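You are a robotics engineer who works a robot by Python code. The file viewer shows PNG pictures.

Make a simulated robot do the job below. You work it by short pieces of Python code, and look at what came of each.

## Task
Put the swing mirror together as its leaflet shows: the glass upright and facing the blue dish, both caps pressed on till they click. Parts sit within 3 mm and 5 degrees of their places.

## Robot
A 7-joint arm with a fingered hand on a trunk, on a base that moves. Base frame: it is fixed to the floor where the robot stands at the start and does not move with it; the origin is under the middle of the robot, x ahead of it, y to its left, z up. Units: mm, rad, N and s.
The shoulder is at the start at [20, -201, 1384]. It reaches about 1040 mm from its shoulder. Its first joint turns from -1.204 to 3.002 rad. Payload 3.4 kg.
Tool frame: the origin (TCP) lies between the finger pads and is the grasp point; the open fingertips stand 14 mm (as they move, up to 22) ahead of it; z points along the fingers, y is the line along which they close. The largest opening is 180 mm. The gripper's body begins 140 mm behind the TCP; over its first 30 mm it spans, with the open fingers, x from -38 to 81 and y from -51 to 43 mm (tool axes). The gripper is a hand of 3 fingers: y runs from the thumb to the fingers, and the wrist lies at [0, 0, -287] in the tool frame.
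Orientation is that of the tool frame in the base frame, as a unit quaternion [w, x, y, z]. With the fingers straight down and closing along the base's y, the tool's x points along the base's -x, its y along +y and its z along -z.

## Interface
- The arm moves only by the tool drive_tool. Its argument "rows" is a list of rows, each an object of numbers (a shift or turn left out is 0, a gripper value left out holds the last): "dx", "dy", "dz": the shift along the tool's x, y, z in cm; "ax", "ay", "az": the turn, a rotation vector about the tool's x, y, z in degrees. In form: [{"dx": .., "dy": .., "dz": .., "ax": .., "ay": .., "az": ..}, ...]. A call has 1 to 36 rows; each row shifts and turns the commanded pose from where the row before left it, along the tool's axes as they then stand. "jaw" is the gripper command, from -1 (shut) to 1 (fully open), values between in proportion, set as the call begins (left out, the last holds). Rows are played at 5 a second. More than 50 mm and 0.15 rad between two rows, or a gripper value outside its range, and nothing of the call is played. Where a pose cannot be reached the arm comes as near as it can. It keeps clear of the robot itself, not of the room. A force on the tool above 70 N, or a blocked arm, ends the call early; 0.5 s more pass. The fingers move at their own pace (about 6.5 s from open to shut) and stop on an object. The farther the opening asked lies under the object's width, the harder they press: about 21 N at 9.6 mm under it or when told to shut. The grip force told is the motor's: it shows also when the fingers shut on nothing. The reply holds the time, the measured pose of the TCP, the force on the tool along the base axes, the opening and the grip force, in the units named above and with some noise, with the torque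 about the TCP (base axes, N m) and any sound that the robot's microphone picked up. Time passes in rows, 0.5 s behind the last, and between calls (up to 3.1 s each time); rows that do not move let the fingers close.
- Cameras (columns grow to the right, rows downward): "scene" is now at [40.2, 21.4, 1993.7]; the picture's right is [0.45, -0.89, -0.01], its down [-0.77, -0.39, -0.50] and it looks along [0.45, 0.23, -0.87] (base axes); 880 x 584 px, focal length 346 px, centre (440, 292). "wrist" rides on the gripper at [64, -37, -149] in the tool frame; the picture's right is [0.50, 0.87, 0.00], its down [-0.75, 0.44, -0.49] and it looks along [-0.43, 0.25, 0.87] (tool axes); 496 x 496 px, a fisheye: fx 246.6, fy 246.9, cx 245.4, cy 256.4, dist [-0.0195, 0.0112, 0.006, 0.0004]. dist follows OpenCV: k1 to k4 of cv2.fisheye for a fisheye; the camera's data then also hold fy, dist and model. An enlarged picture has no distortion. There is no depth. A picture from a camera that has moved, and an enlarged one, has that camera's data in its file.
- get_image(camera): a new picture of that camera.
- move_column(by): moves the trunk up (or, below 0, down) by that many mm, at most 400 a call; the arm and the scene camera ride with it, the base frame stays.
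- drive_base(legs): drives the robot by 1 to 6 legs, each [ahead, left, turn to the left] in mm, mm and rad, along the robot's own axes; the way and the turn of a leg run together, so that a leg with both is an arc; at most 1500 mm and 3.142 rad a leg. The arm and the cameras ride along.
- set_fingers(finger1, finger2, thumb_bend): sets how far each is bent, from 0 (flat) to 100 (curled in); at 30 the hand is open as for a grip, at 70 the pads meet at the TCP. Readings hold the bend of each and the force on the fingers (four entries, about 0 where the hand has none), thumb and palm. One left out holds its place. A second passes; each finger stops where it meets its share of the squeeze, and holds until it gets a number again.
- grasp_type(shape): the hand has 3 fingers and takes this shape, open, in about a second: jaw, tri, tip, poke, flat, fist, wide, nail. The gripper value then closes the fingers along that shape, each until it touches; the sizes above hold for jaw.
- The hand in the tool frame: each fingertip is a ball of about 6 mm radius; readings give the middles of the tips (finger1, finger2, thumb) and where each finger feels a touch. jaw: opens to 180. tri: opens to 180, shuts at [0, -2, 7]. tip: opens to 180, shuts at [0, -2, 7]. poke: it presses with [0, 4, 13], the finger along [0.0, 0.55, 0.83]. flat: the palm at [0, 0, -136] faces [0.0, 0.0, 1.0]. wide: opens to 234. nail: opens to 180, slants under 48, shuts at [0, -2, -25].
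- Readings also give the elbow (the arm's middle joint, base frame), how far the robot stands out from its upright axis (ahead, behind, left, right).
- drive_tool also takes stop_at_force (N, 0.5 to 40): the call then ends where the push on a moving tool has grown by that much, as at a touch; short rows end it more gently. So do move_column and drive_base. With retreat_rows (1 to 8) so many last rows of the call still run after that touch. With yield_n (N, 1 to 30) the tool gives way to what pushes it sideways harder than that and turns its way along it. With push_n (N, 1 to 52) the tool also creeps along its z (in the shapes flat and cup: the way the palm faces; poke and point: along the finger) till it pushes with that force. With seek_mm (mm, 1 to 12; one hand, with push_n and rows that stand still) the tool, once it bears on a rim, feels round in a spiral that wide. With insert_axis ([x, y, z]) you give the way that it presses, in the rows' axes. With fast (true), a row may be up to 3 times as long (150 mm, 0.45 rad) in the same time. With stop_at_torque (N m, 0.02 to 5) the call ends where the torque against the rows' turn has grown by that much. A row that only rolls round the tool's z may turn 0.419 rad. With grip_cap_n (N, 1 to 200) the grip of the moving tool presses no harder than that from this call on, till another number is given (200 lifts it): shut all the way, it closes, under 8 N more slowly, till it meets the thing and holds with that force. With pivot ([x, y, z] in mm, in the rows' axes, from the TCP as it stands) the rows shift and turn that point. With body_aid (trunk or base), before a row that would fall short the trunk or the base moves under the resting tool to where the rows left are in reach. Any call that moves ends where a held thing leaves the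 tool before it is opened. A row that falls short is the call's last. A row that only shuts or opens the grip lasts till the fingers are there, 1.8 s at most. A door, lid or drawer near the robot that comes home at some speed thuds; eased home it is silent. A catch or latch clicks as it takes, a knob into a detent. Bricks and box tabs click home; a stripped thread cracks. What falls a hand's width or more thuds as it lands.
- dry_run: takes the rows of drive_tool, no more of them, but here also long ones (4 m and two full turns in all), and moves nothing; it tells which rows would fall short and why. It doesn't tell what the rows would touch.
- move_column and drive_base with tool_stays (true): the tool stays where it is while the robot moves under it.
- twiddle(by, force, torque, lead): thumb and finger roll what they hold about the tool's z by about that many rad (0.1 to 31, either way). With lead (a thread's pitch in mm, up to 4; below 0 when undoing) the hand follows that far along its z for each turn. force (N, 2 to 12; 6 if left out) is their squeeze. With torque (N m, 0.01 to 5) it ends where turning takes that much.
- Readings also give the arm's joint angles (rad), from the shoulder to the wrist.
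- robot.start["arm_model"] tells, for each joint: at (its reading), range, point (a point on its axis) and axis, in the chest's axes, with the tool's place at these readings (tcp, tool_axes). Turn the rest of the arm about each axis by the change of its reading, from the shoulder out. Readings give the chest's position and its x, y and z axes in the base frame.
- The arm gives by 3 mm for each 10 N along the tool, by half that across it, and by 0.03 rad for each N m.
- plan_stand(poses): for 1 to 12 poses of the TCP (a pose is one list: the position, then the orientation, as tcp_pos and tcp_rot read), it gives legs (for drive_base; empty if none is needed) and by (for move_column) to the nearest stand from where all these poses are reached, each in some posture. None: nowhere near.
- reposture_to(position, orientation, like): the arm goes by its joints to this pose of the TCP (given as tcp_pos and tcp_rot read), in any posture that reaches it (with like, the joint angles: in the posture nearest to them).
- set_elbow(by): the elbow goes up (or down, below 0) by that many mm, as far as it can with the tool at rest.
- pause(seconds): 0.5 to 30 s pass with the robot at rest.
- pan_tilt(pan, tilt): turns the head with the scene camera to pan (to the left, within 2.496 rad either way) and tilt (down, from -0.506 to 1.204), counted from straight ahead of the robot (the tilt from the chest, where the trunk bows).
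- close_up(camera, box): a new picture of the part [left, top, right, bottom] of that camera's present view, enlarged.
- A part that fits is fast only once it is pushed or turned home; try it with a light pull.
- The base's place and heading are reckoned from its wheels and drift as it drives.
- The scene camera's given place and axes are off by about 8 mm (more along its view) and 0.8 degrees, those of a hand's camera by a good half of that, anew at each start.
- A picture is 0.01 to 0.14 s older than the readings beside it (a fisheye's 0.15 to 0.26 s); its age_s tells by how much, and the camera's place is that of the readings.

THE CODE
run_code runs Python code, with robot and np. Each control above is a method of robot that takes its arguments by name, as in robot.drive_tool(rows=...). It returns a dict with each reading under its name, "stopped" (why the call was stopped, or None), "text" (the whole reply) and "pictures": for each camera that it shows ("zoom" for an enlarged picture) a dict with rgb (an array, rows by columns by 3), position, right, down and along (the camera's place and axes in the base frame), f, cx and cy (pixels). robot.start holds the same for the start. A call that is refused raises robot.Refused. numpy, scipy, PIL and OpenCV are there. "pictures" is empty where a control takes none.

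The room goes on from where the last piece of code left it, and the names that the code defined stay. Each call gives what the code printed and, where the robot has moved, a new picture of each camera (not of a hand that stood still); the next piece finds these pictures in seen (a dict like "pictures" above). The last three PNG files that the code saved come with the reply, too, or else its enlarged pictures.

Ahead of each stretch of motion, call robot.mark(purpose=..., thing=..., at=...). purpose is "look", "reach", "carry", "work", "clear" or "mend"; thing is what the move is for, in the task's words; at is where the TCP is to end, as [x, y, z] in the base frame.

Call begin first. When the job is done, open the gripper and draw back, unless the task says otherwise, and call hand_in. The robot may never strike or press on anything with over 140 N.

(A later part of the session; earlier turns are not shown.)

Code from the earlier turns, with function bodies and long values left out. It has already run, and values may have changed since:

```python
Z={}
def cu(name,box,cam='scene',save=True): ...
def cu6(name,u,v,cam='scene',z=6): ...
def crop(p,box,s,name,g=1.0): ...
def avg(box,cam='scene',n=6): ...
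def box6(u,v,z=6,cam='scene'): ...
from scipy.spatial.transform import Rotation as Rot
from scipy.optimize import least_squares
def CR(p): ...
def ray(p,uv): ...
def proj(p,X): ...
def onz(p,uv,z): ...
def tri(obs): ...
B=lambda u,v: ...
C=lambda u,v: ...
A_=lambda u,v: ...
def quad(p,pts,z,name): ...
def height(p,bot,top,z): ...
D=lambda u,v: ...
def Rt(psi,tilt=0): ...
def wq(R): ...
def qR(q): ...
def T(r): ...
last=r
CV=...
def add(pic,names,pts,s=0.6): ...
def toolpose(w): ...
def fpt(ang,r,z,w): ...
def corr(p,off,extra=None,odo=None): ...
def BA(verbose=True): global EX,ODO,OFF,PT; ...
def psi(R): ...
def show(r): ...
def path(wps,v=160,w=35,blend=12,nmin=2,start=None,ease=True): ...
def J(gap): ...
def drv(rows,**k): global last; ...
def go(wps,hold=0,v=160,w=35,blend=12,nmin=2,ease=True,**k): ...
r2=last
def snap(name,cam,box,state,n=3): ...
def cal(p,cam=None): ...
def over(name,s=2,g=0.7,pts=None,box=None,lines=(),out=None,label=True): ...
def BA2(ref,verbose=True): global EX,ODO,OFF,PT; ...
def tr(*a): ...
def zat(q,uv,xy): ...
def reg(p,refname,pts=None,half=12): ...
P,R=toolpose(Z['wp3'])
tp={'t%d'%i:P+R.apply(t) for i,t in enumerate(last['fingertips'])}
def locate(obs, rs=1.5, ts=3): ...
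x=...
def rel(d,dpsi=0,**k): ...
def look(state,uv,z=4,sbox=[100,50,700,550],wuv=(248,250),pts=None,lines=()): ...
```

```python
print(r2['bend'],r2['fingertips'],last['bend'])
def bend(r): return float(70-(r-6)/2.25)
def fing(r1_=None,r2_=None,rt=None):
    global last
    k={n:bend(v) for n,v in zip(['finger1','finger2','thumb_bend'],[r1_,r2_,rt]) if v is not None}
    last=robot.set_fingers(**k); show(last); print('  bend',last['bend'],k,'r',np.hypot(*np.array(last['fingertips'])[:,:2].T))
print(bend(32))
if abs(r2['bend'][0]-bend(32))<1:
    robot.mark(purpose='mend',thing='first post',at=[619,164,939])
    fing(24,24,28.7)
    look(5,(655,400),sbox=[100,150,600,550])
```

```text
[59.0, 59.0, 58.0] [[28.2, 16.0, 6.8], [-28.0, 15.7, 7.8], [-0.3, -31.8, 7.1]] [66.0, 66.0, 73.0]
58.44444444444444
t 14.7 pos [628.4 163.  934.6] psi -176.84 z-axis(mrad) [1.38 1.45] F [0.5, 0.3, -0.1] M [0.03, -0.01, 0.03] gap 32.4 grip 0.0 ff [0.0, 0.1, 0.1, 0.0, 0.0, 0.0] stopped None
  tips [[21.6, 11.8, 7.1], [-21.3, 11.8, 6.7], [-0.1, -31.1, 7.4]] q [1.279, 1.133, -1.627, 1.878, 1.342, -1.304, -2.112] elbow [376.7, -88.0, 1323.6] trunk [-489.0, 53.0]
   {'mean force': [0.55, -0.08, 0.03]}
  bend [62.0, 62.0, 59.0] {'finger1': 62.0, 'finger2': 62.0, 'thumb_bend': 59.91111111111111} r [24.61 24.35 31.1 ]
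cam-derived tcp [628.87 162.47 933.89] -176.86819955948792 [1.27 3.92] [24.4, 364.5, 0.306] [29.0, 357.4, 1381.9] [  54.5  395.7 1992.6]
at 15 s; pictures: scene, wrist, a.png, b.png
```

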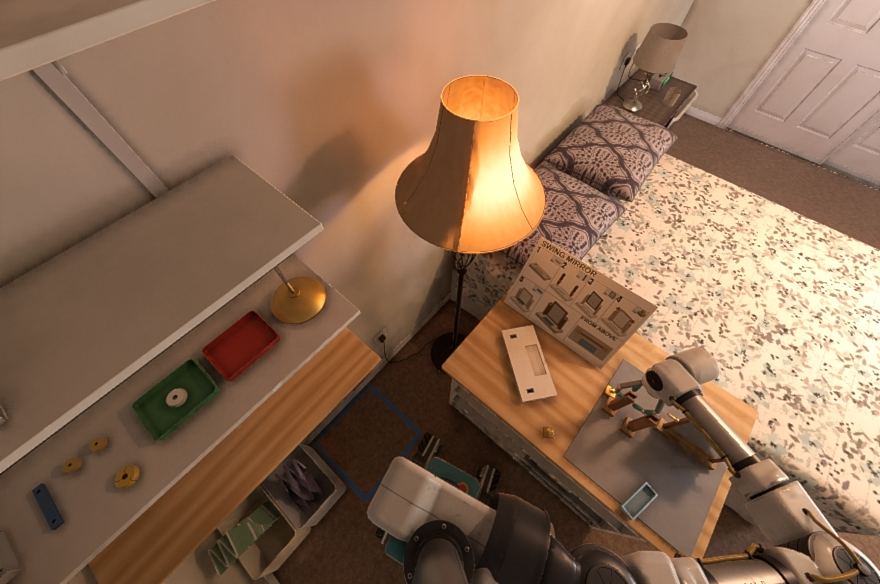

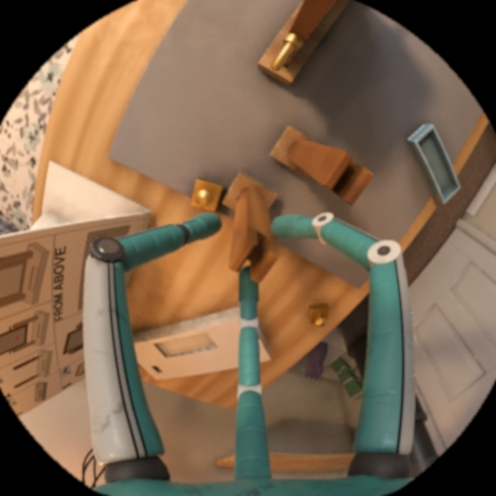

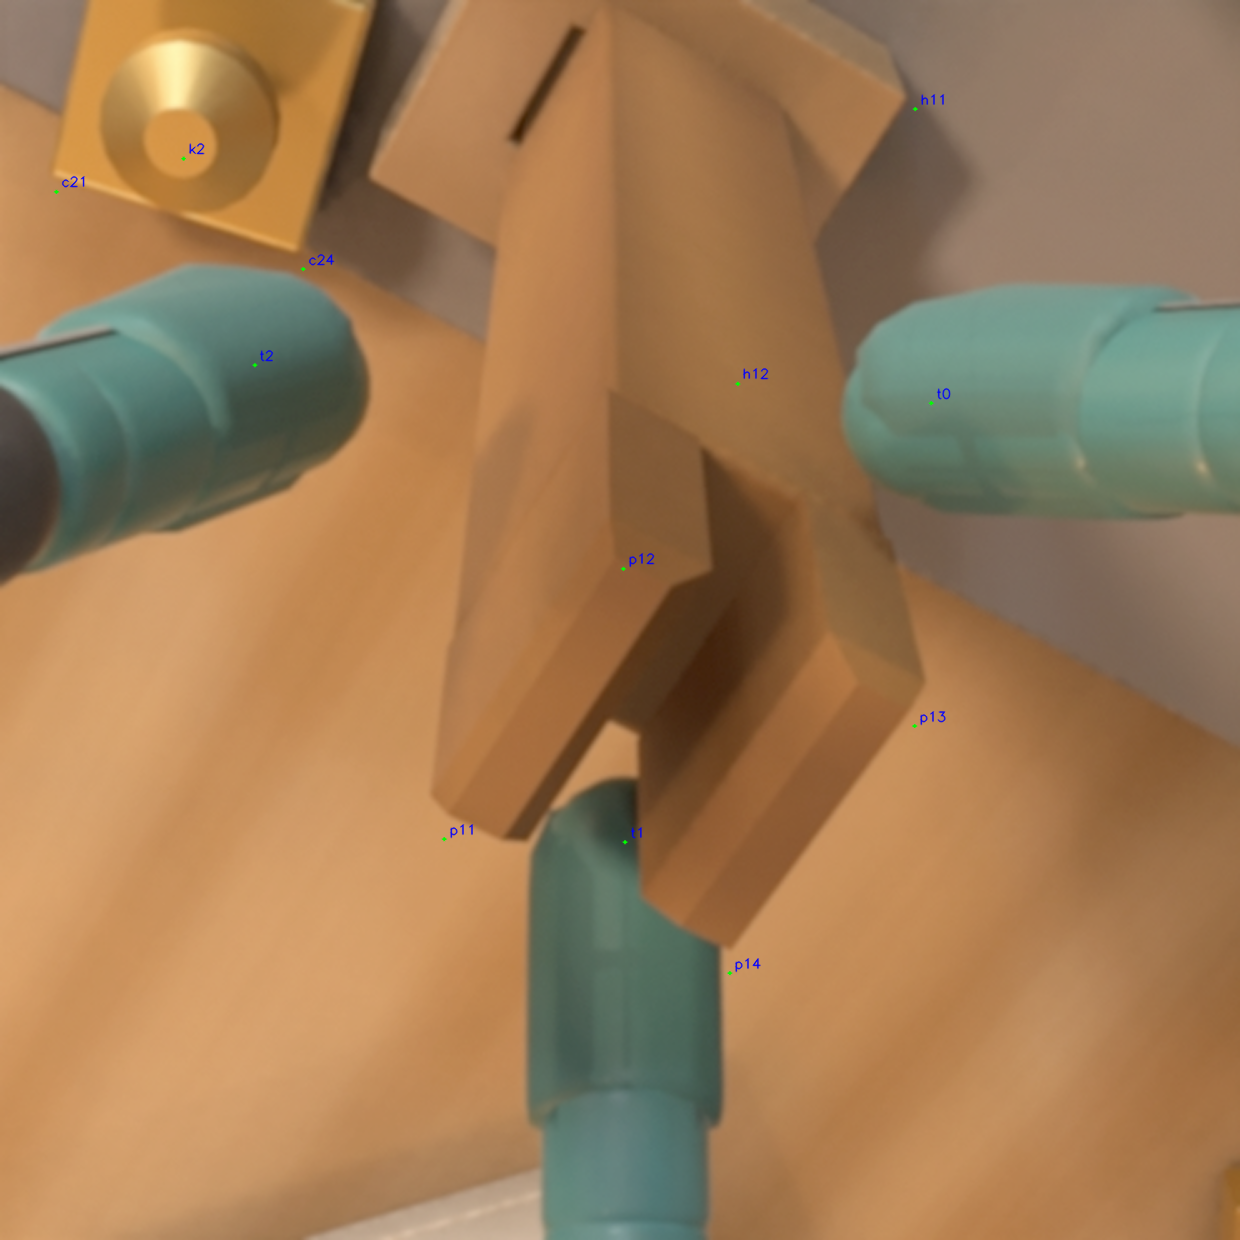

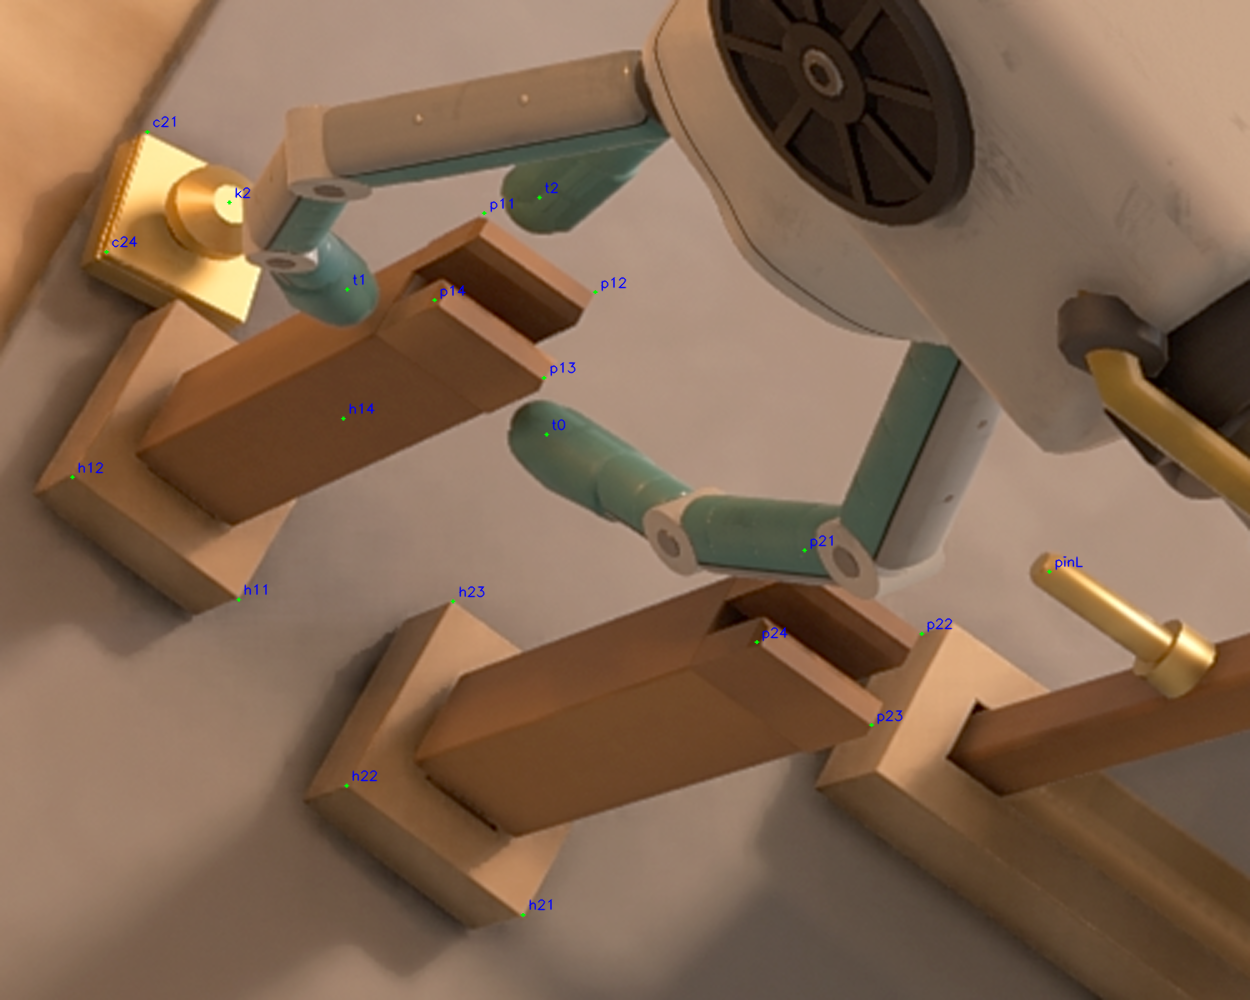

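```python
x=locate([('w',PT[n],q) for n,q in dict(p11=(443,809),p13=(916,696),p14=(730,949),h11=(906,95),k2=(181,143),c21=(53,174),c24=(299,252)).items()])
cur=toolpose(Z['w'])[0]+x[3:]; print(cur)
tgt=np.array([624.8,164.04,940])-6*np.array([np.cos(np.radians(3.2)),np.sin(np.radians(3.2)),0])
rel(tgt-cur,v=30,ease=False)
look(6,(655,400),sbox=[100,150,600,550])
```

```text
shift rot(mrad),mm [-1.08  1.54  0.5  -0.77  1.54  0.81] res [-0.06  0.72 -0.78  0.27 -0.45 -0.99  2.13 -0.78 -0.19 -0.43 -0.01  0.71  0.35  0.58]
[628.1  164.01 934.7 ]
t 15.4 pos [619.3 163.3 939.7] psi -176.84 z-axis(mrad) [4.2  1.53] F [0.2, -0.3, -0.4] M [-0.02, 0.01, 0.01] gap 32.4 grip 0.0 ff [0.1, 0.1, 0.0, 0.1, 0.1, 0.0] stopped None
  tips [[21.6, 11.8, 7.1], [-21.3, 11.8, 6.7], [-0.1, -31.1, 7.4]] q [1.279, 1.152, -1.623, 1.916, 1.337, -1.311, -2.091] elbow [374.4, -94.3, 1328.2] trunk [-489.0, 53.0]
   {"joints allow a turn about the tool's z of": [5.061, -0.873]}
cam-derived tcp [619.83 162.3  937.7 ] -176.80904144718016 [2.12 3.04] [24.4, 364.5, 0.306] [28.8, 357.4, 1381.9] [  54.2  395.7 1992.6]
at 15 s; pictures: scene, wrist, a.png, b.png
```

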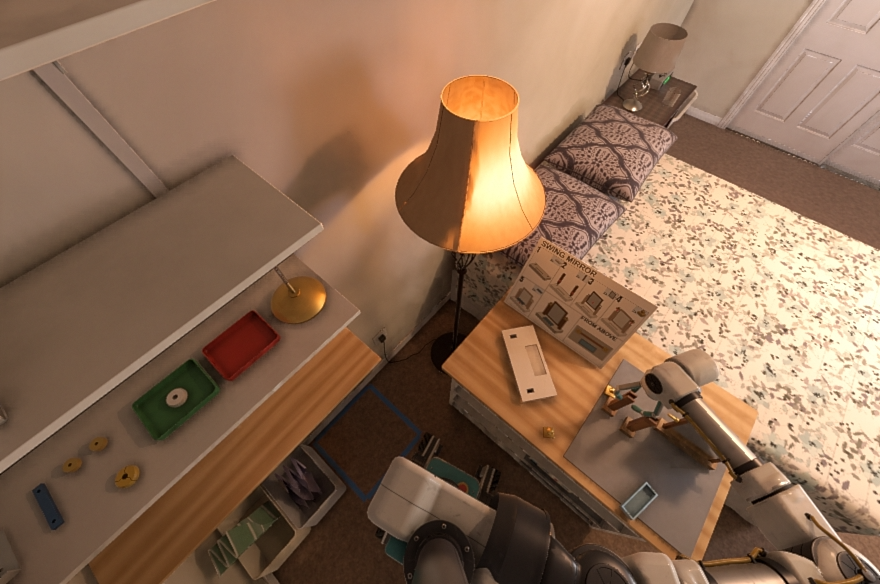

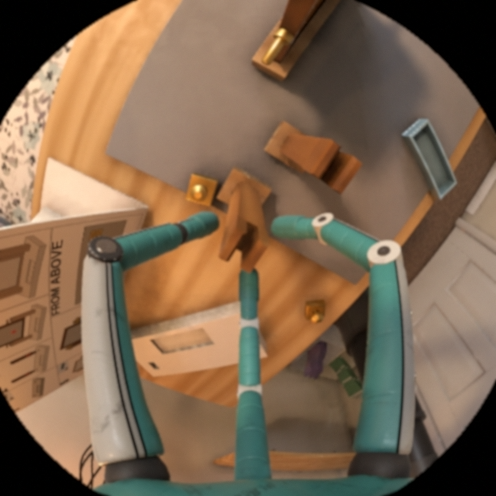

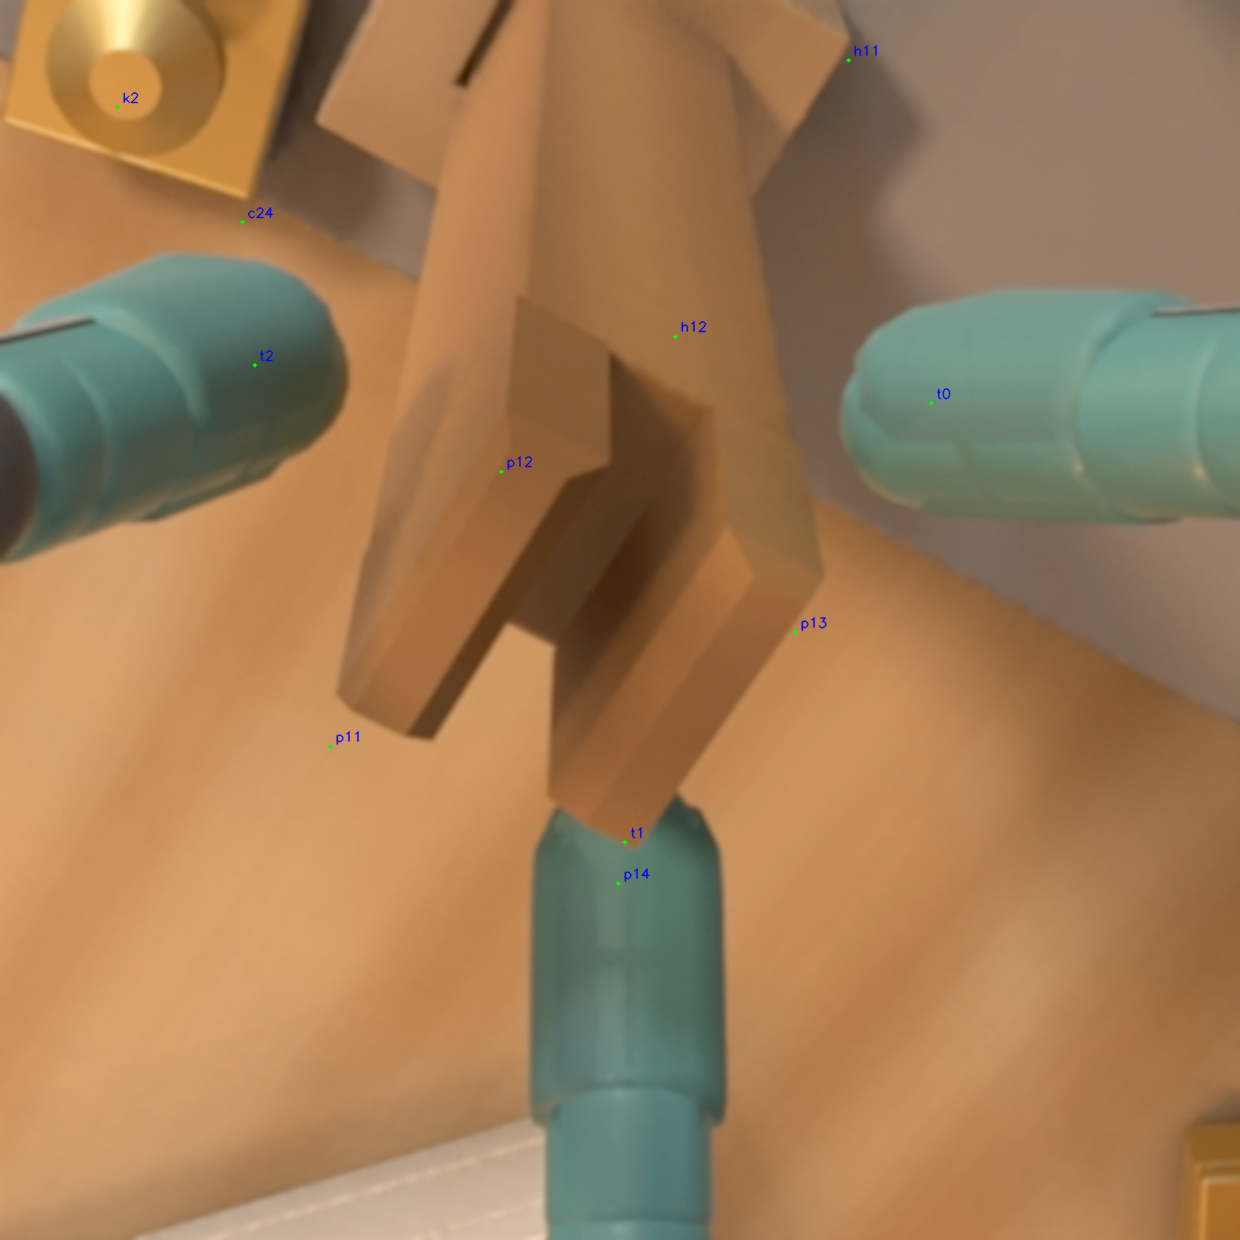

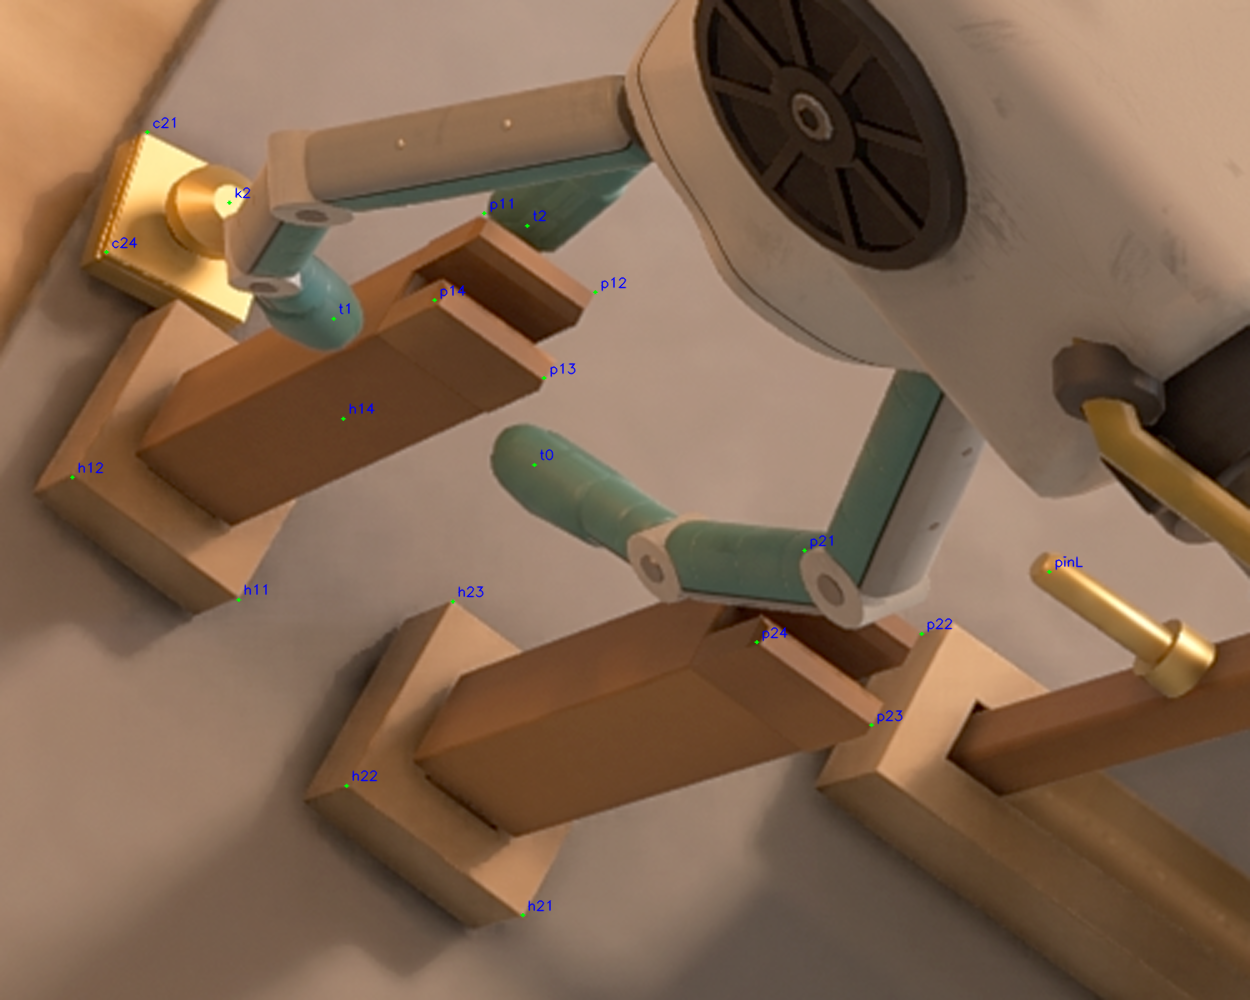

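```python
x=locate([('w',PT[n],q) for n,q in dict(p11=(349,707),p13=(815,591),p14=(638,849),h11=(851,41),k2=(125,85),c21=(3,121),c24=(248,199)).items()])
cur=toolpose(Z['w'])[0]+x[3:]; print(cur,tgt)
if np.linalg.norm((cur-tgt)[:2])<1.6:
    fing(12.5,12.5,17.5)
    look(7,(655,400),sbox=[100,150,600,550])
```

```text
shift rot(mrad),mm [-1.09  1.68  0.42  0.01  2.7   1.24] res [-0.17  0.49 -0.46  0.43 -0.82 -0.9   1.87 -0.96  0.23 -0.27 -0.16  0.54  0.53  0.75]
[619.84 165.   938.94] [618.81 163.71 940.  ]
at 15 s; pictures: none, as the robot has not moved
```

```python
fing(13.8,12.2,16.5)
look(7,(655,400),sbox=[100,150,600,550])
```

```text
t 16.8 pos [619.7 163.  939.8] psi -176.84 z-axis(mrad) [2.75 2.91] F [2.7, 0.6, 0.4] M [0.01, 0.0, 0.02] gap 16.4 grip 4.5 ff [4.0, 4.7, 0.0, 0.1, 0.0, 0.0] stopped None
  tips [[15.4, 6.8, 6.8], [-13.5, 7.1, 7.6], [0.0, -21.0, 6.7]] q [1.279, 1.152, -1.623, 1.916, 1.339, -1.311, -2.093] elbow [372.7, -93.8, 1327.9] trunk [-489.0, 53.0]
   {'mean force': [0.1, 0.19, 1.23], 'touch': [[12.8, 8.3, 8.4], [-10.8, 8.5, 9.1], None]}
  bend [66.0, 66.0, 64.0] {'finger1': 66.53333333333333, 'finger2': 67.24444444444444, 'thumb_bend': 65.33333333333333} r [16.83 15.25 21.  ]
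cam-derived tcp [620.29 161.91 937.66] -176.82935367992474 [1.69 3.68] [24.4, 364.5, 0.306] [29.0, 357.4, 1381.9] [  54.6  395.8 1992.5]
at 17 s; pictures: scene, wrist, a.png, b.png
```

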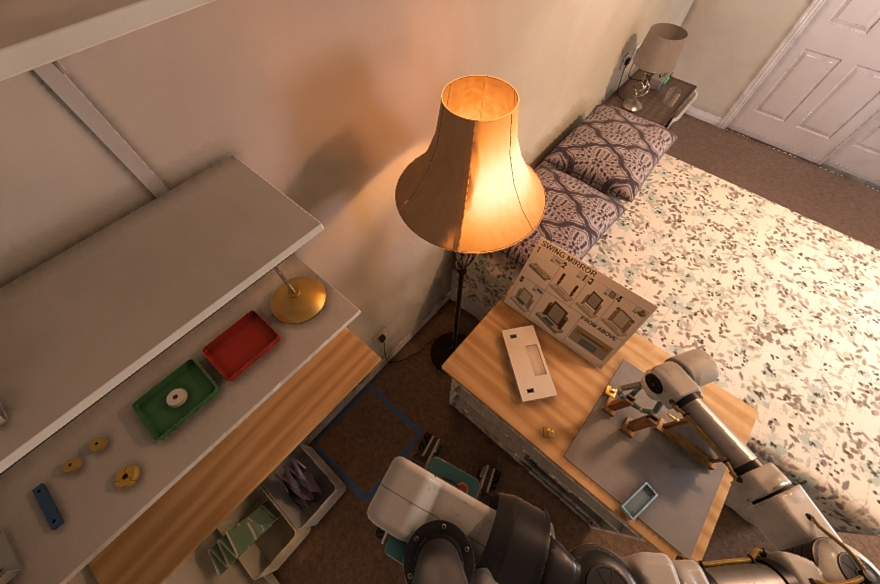

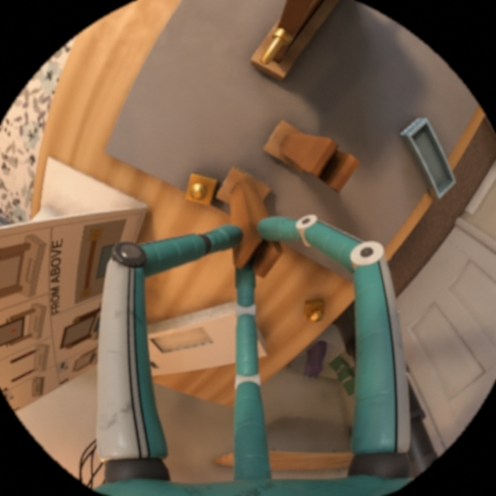

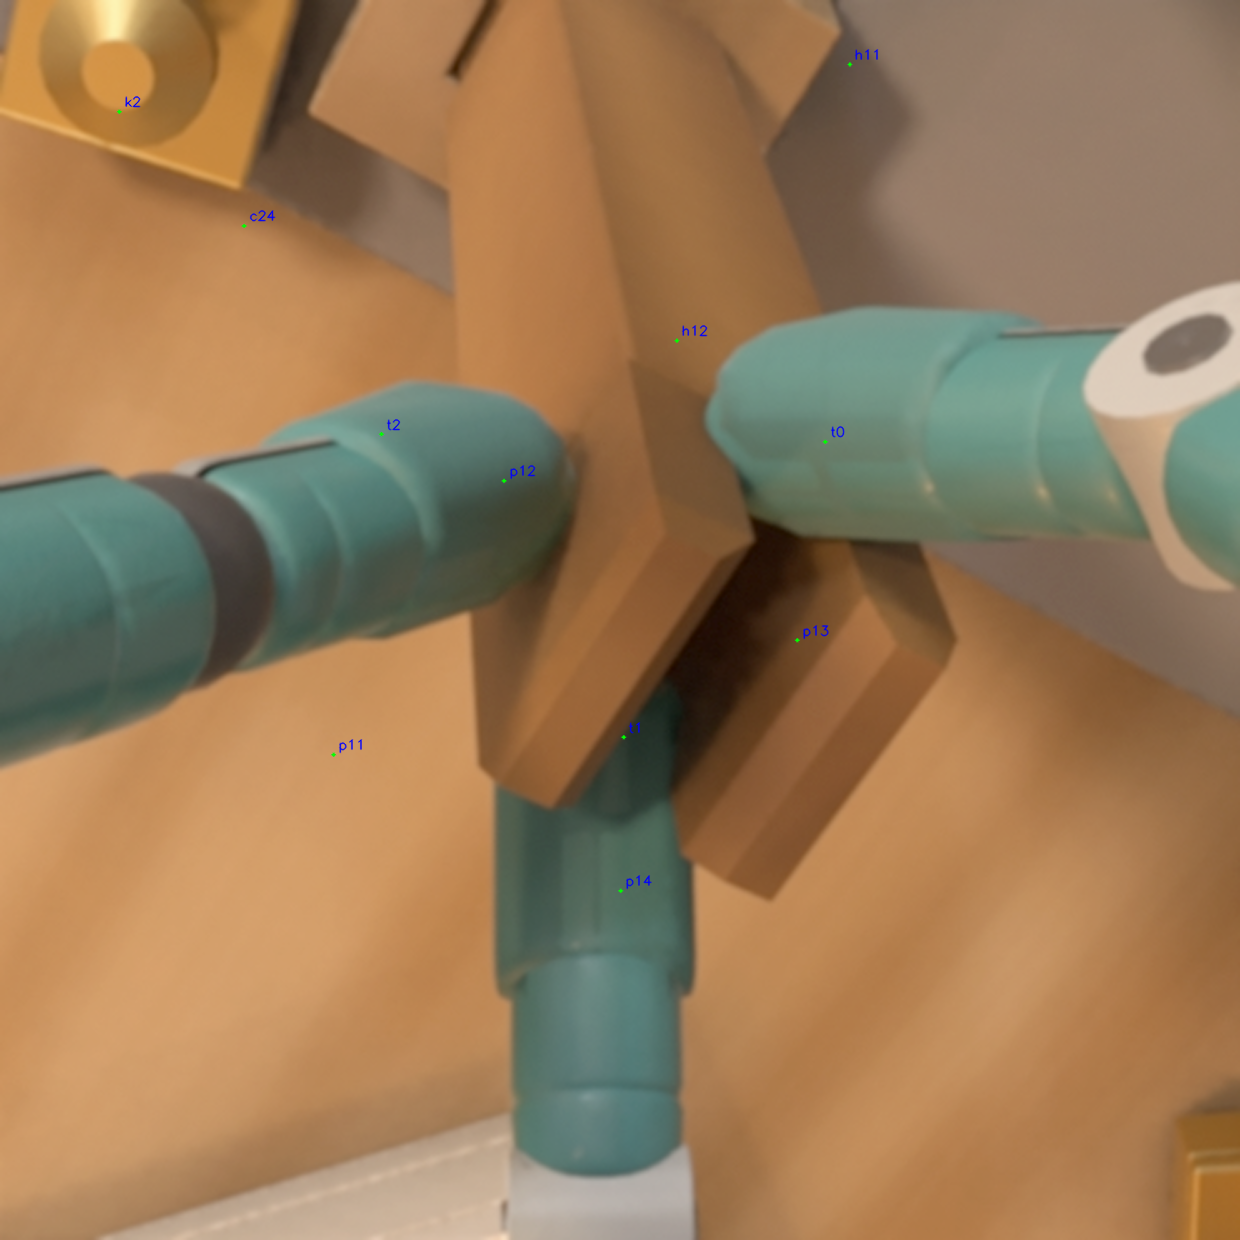

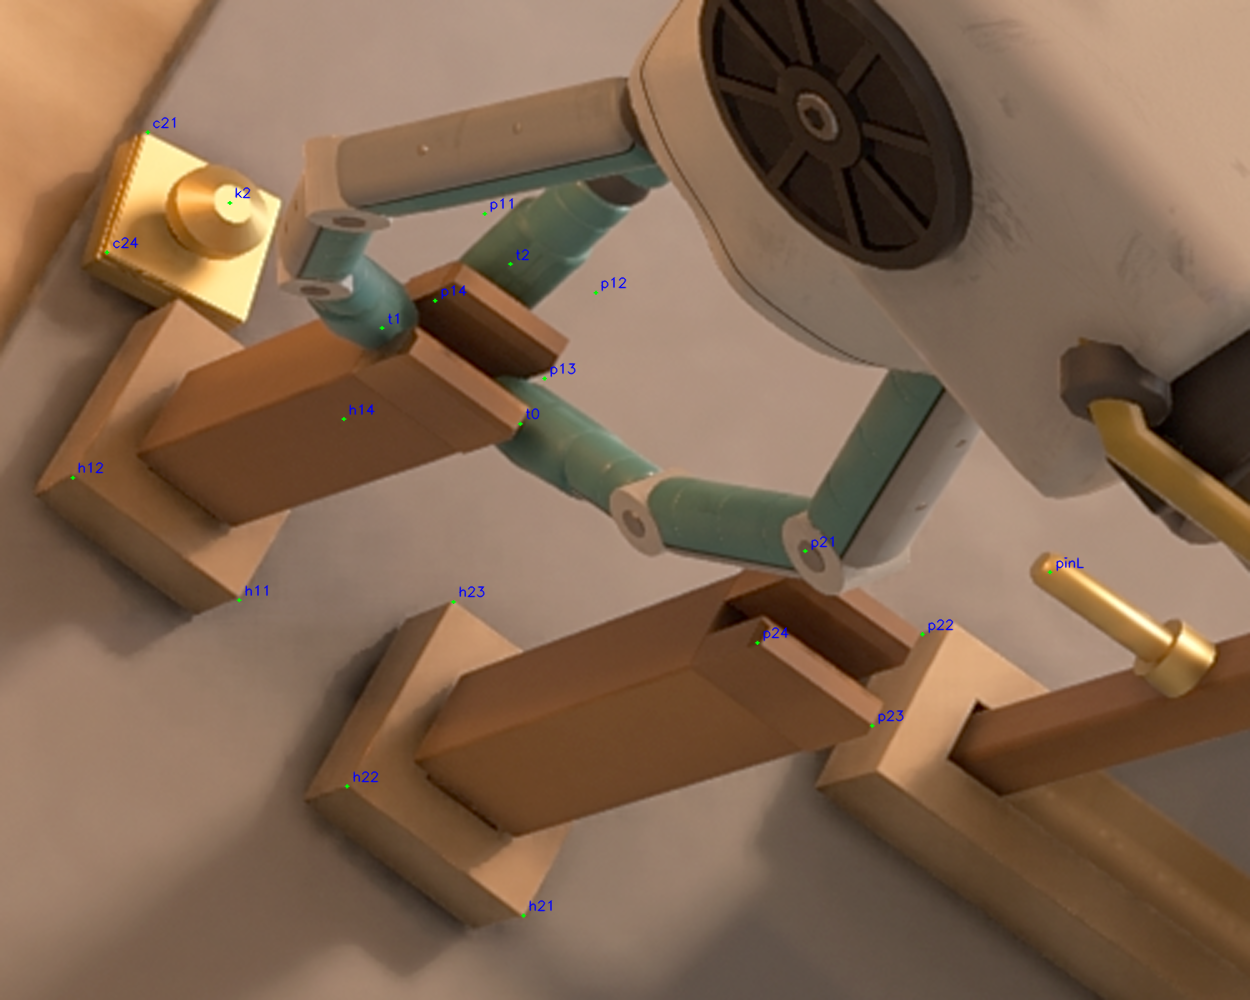

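```python
last=robot.pause(seconds=0.5); show(last); print(last['bend'])
snap('w','w',box6(248,225,3.5,'wrist'),8); over('w',3,g=0.6,out='a');
```

```text
t 17.3 pos [620.7 164.1 939.9] psi -176.76 z-axis(mrad) [4.12 4.36] F [2.1, 0.6, 2.1] M [-0.01, 0.02, 0.01] gap 19.2 grip 7.3 ff [7.0, 7.6, 0.0, 0.0, 0.1, 0.0] stopped None
  tips [[14.5, 11.7, 8.2], [-12.7, 11.5, 8.5], [0.6, -17.4, 6.8]] q [1.281, 1.152, -1.623, 1.918, 1.339, -1.312, -2.093] elbow [373.1, -92.0, 1326.8] trunk [-489.0, 53.0]
   {'mean force': [2.99, 0.42, 0.76], 'touch': [[13.3, 15.1, 10.3], [-11.5, 12.9, 11.6], None]}
[64.0, 65.0, 64.0]
at 17 s; pictures: scene, wrist, a.png
```

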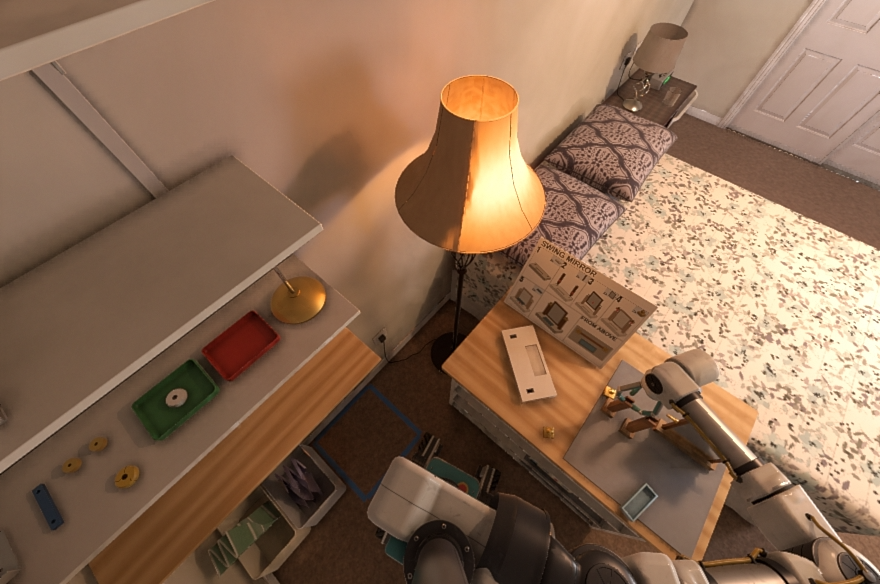

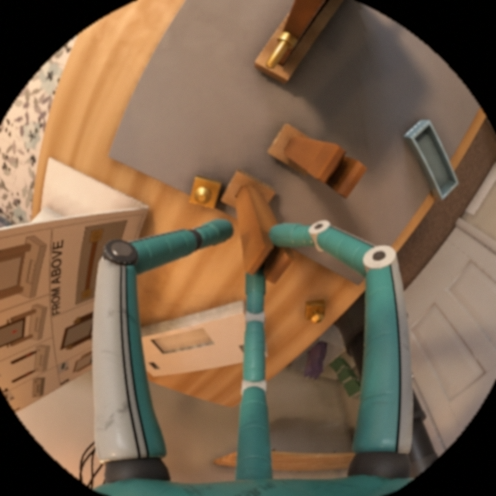

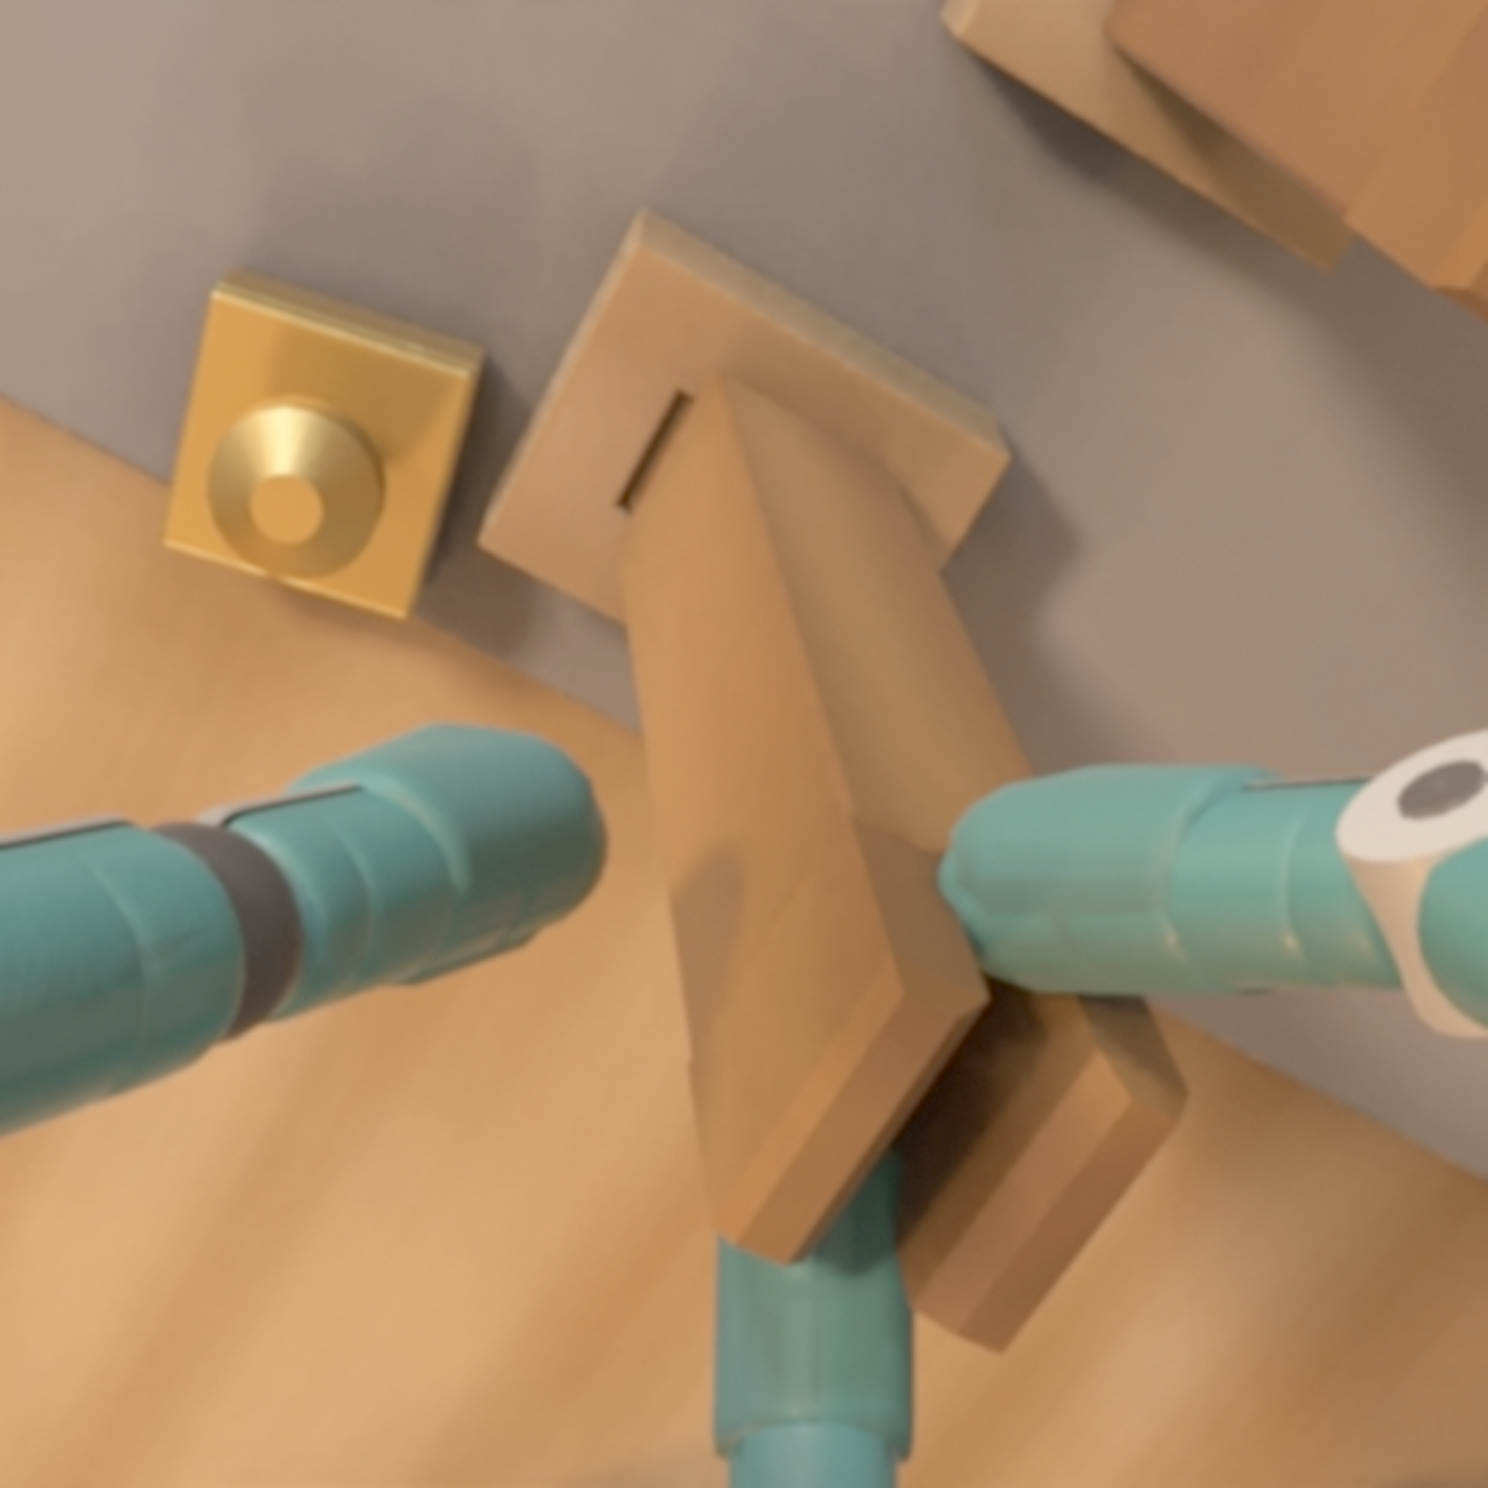

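```python
robot.mark(purpose='mend',thing='first post',at=[631,164,939])
rel([10.5,-0.4,0],v=30,ease=False,hold=6,jaw=-1)
look(9,(655,400),sbox=[100,150,600,550],wuv=(248,238))
```

```text
t 19.1 pos [629.3 163.6 938.8] psi -176.92 z-axis(mrad) [-4.2  -1.53] F [0.2, 0.1, -0.5] M [-0.03, 0.04, -0.02] gap 13.7 grip 14.5 ff [14.7, 15.5, 0.0, 0.1, 12.6, 0.0] stopped None
  tips [[15.3, 8.1, 6.1], [-13.6, 8.5, 7.4], [-0.1, -6.3, 6.0]] q [1.283, 1.131, -1.618, 1.874, 1.354, -1.321, -2.119] elbow [376.5, -87.8, 1326.0] trunk [-489.0, 53.0]
   {'mean force': [-0.34, 0.27, 0.58], 'touch': [[13.0, 9.5, 10.3], [-11.3, 9.1, 11.2], [0.7, -3.3, 6.2]], "joints allow a turn about the tool's z of": [5.061, -0.873]}
cam-derived tcp [628.47 162.58 938.69] -176.8438283906017 [-6.62 -1.26] [24.4, 364.5, 0.306] [28.8, 357.5, 1381.9] [  54.2  396.  1992.6]
at 19 s; pictures: scene, wrist, a.png, b.png
```

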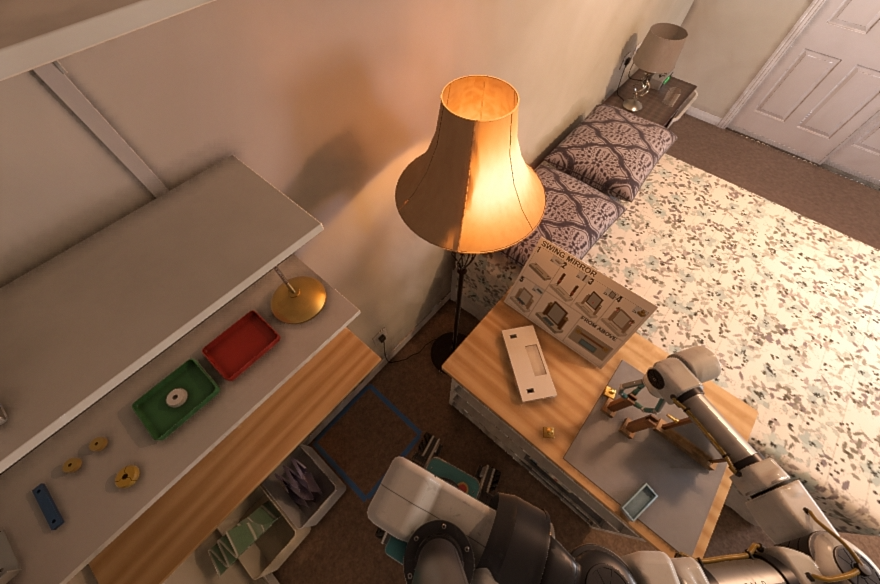

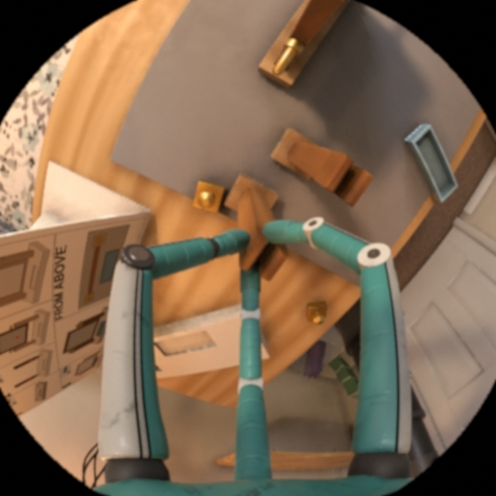

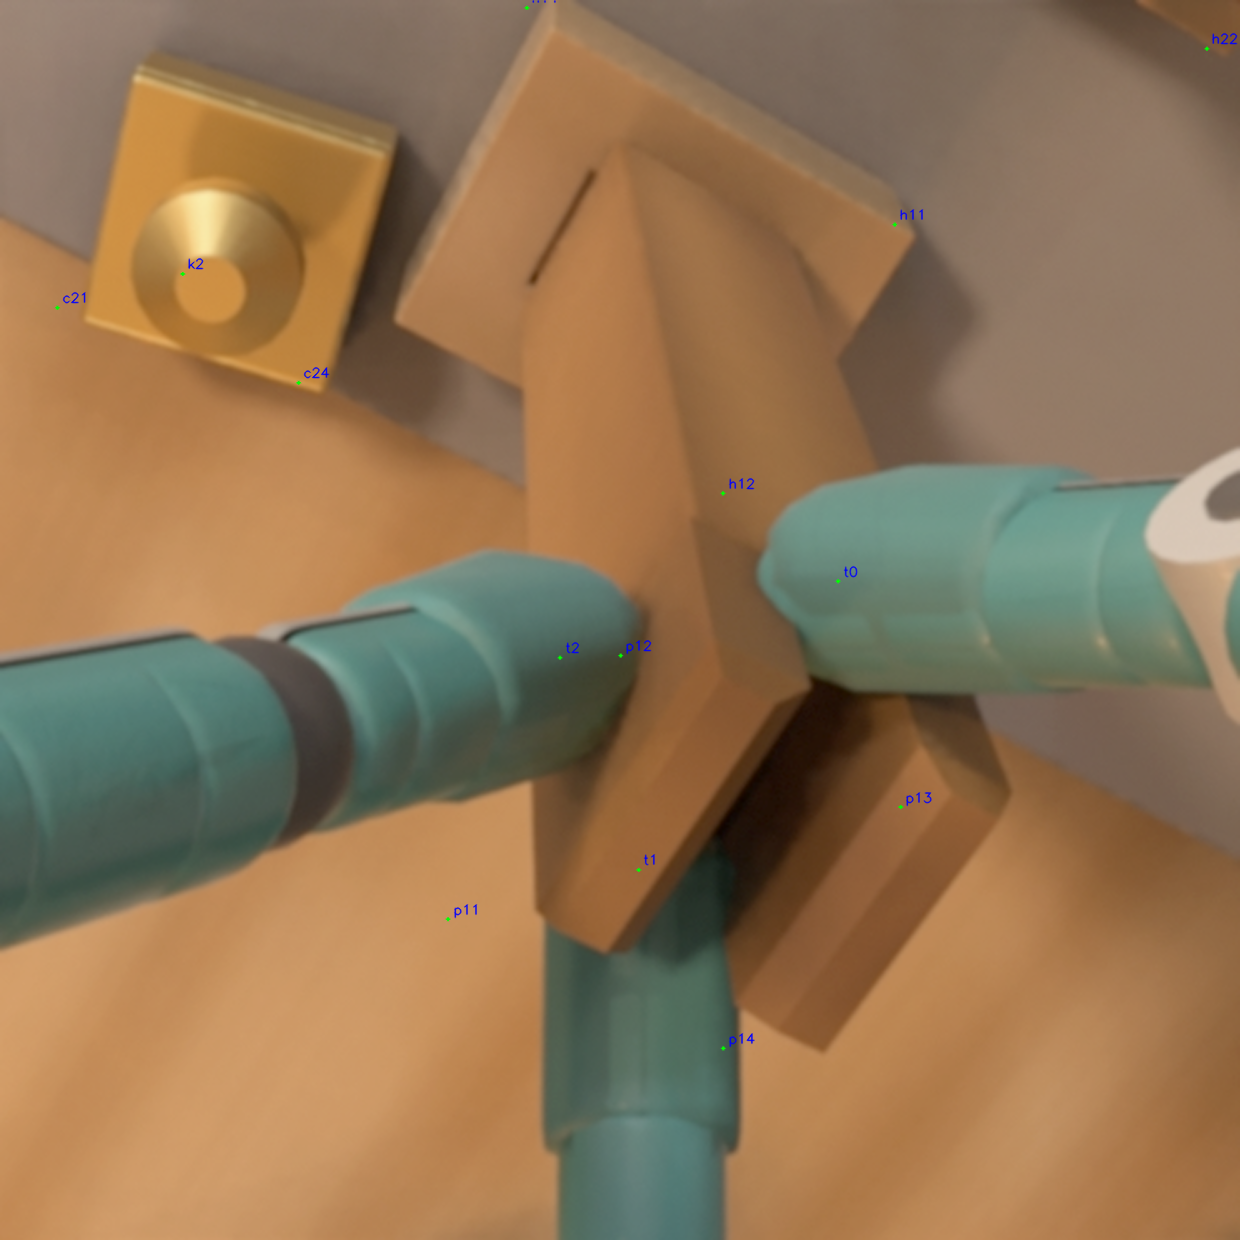

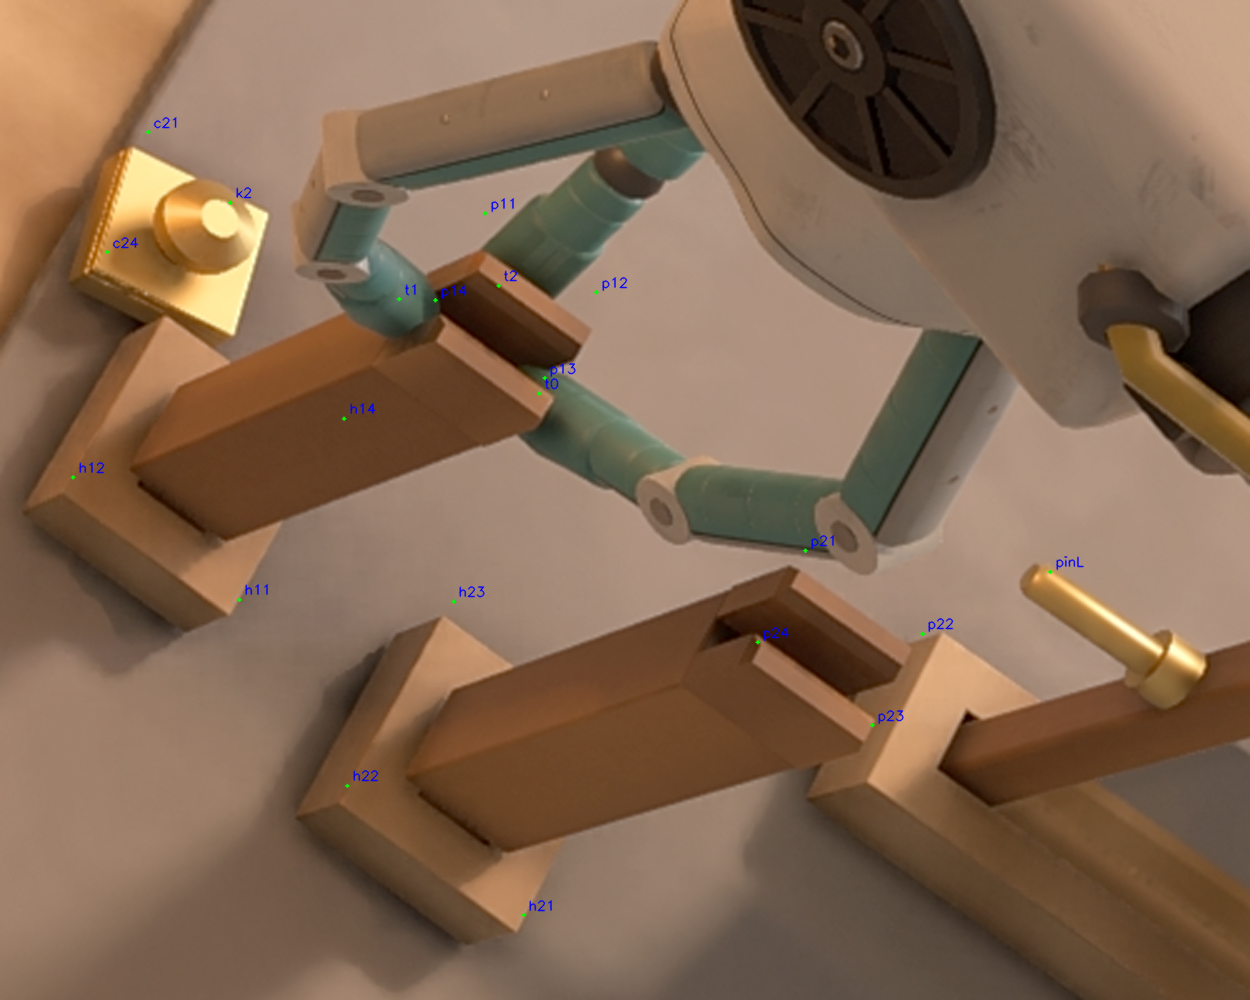

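```python
P,R=T(last)
robot.mark(purpose='carry',thing='first post',at=[593,547,940])
wp=[(P+[-1,0,45],None),(P+[-3,15,70],Rt(182)),([594,520,1005],Rt(147)),([593,546.6,976],Rt(144.7))]
rows=path(wp,v=120,blend=8); print(len(rows),robot.dry_run(rows=rows)['text'])
drv(rows)
look(10,(535,335),sbox=[150,20,750,560],wuv=(248,225),z=3)
```

```text
22 every row is in reach
fingertips at the last pose, as now bent (base frame): [[577.0, 538.0, 969.0], [593.0, 561.0, 969.0], [597.0, 543.0, 970.0]]
t 24.1 pos [593.3 548.1 975.4] psi 144.92 z-axis(mrad) [2.63 3.62] F [0.3, 0.2, 0.6] M [-0.01, 0.02, -0.02] gap 13.0 grip 21.3 ff [24.0, 18.8, 0.0, 0.1, 22.3, 0.1] stopped None
  tips [[10.9, 5.9, 5.8], [-9.8, 6.2, 5.6], [0.0, -8.4, 6.9]] q [1.335, 0.326, -1.56, 1.553, 1.34, -1.497, -0.991] elbow [476.5, 196.1, 1295.0] trunk [-489.0, 53.0]
   {'touch': [[11.9, 6.5, 4.4], [-8.3, 4.7, 5.3], [-0.1, -5.5, 5.4]], "joints allow a turn about the tool's z of": [4.363, -1.92]}
cam-derived tcp [591.8  547.37 974.73] 144.91385378332458 [2.94 6.88] [24.5, 364.5, 0.306] [28.3, 362.2, 1383.4] [  54.7  401.7 1993.9]
at 24 s; pictures: scene, wrist, a.png, b.png
```

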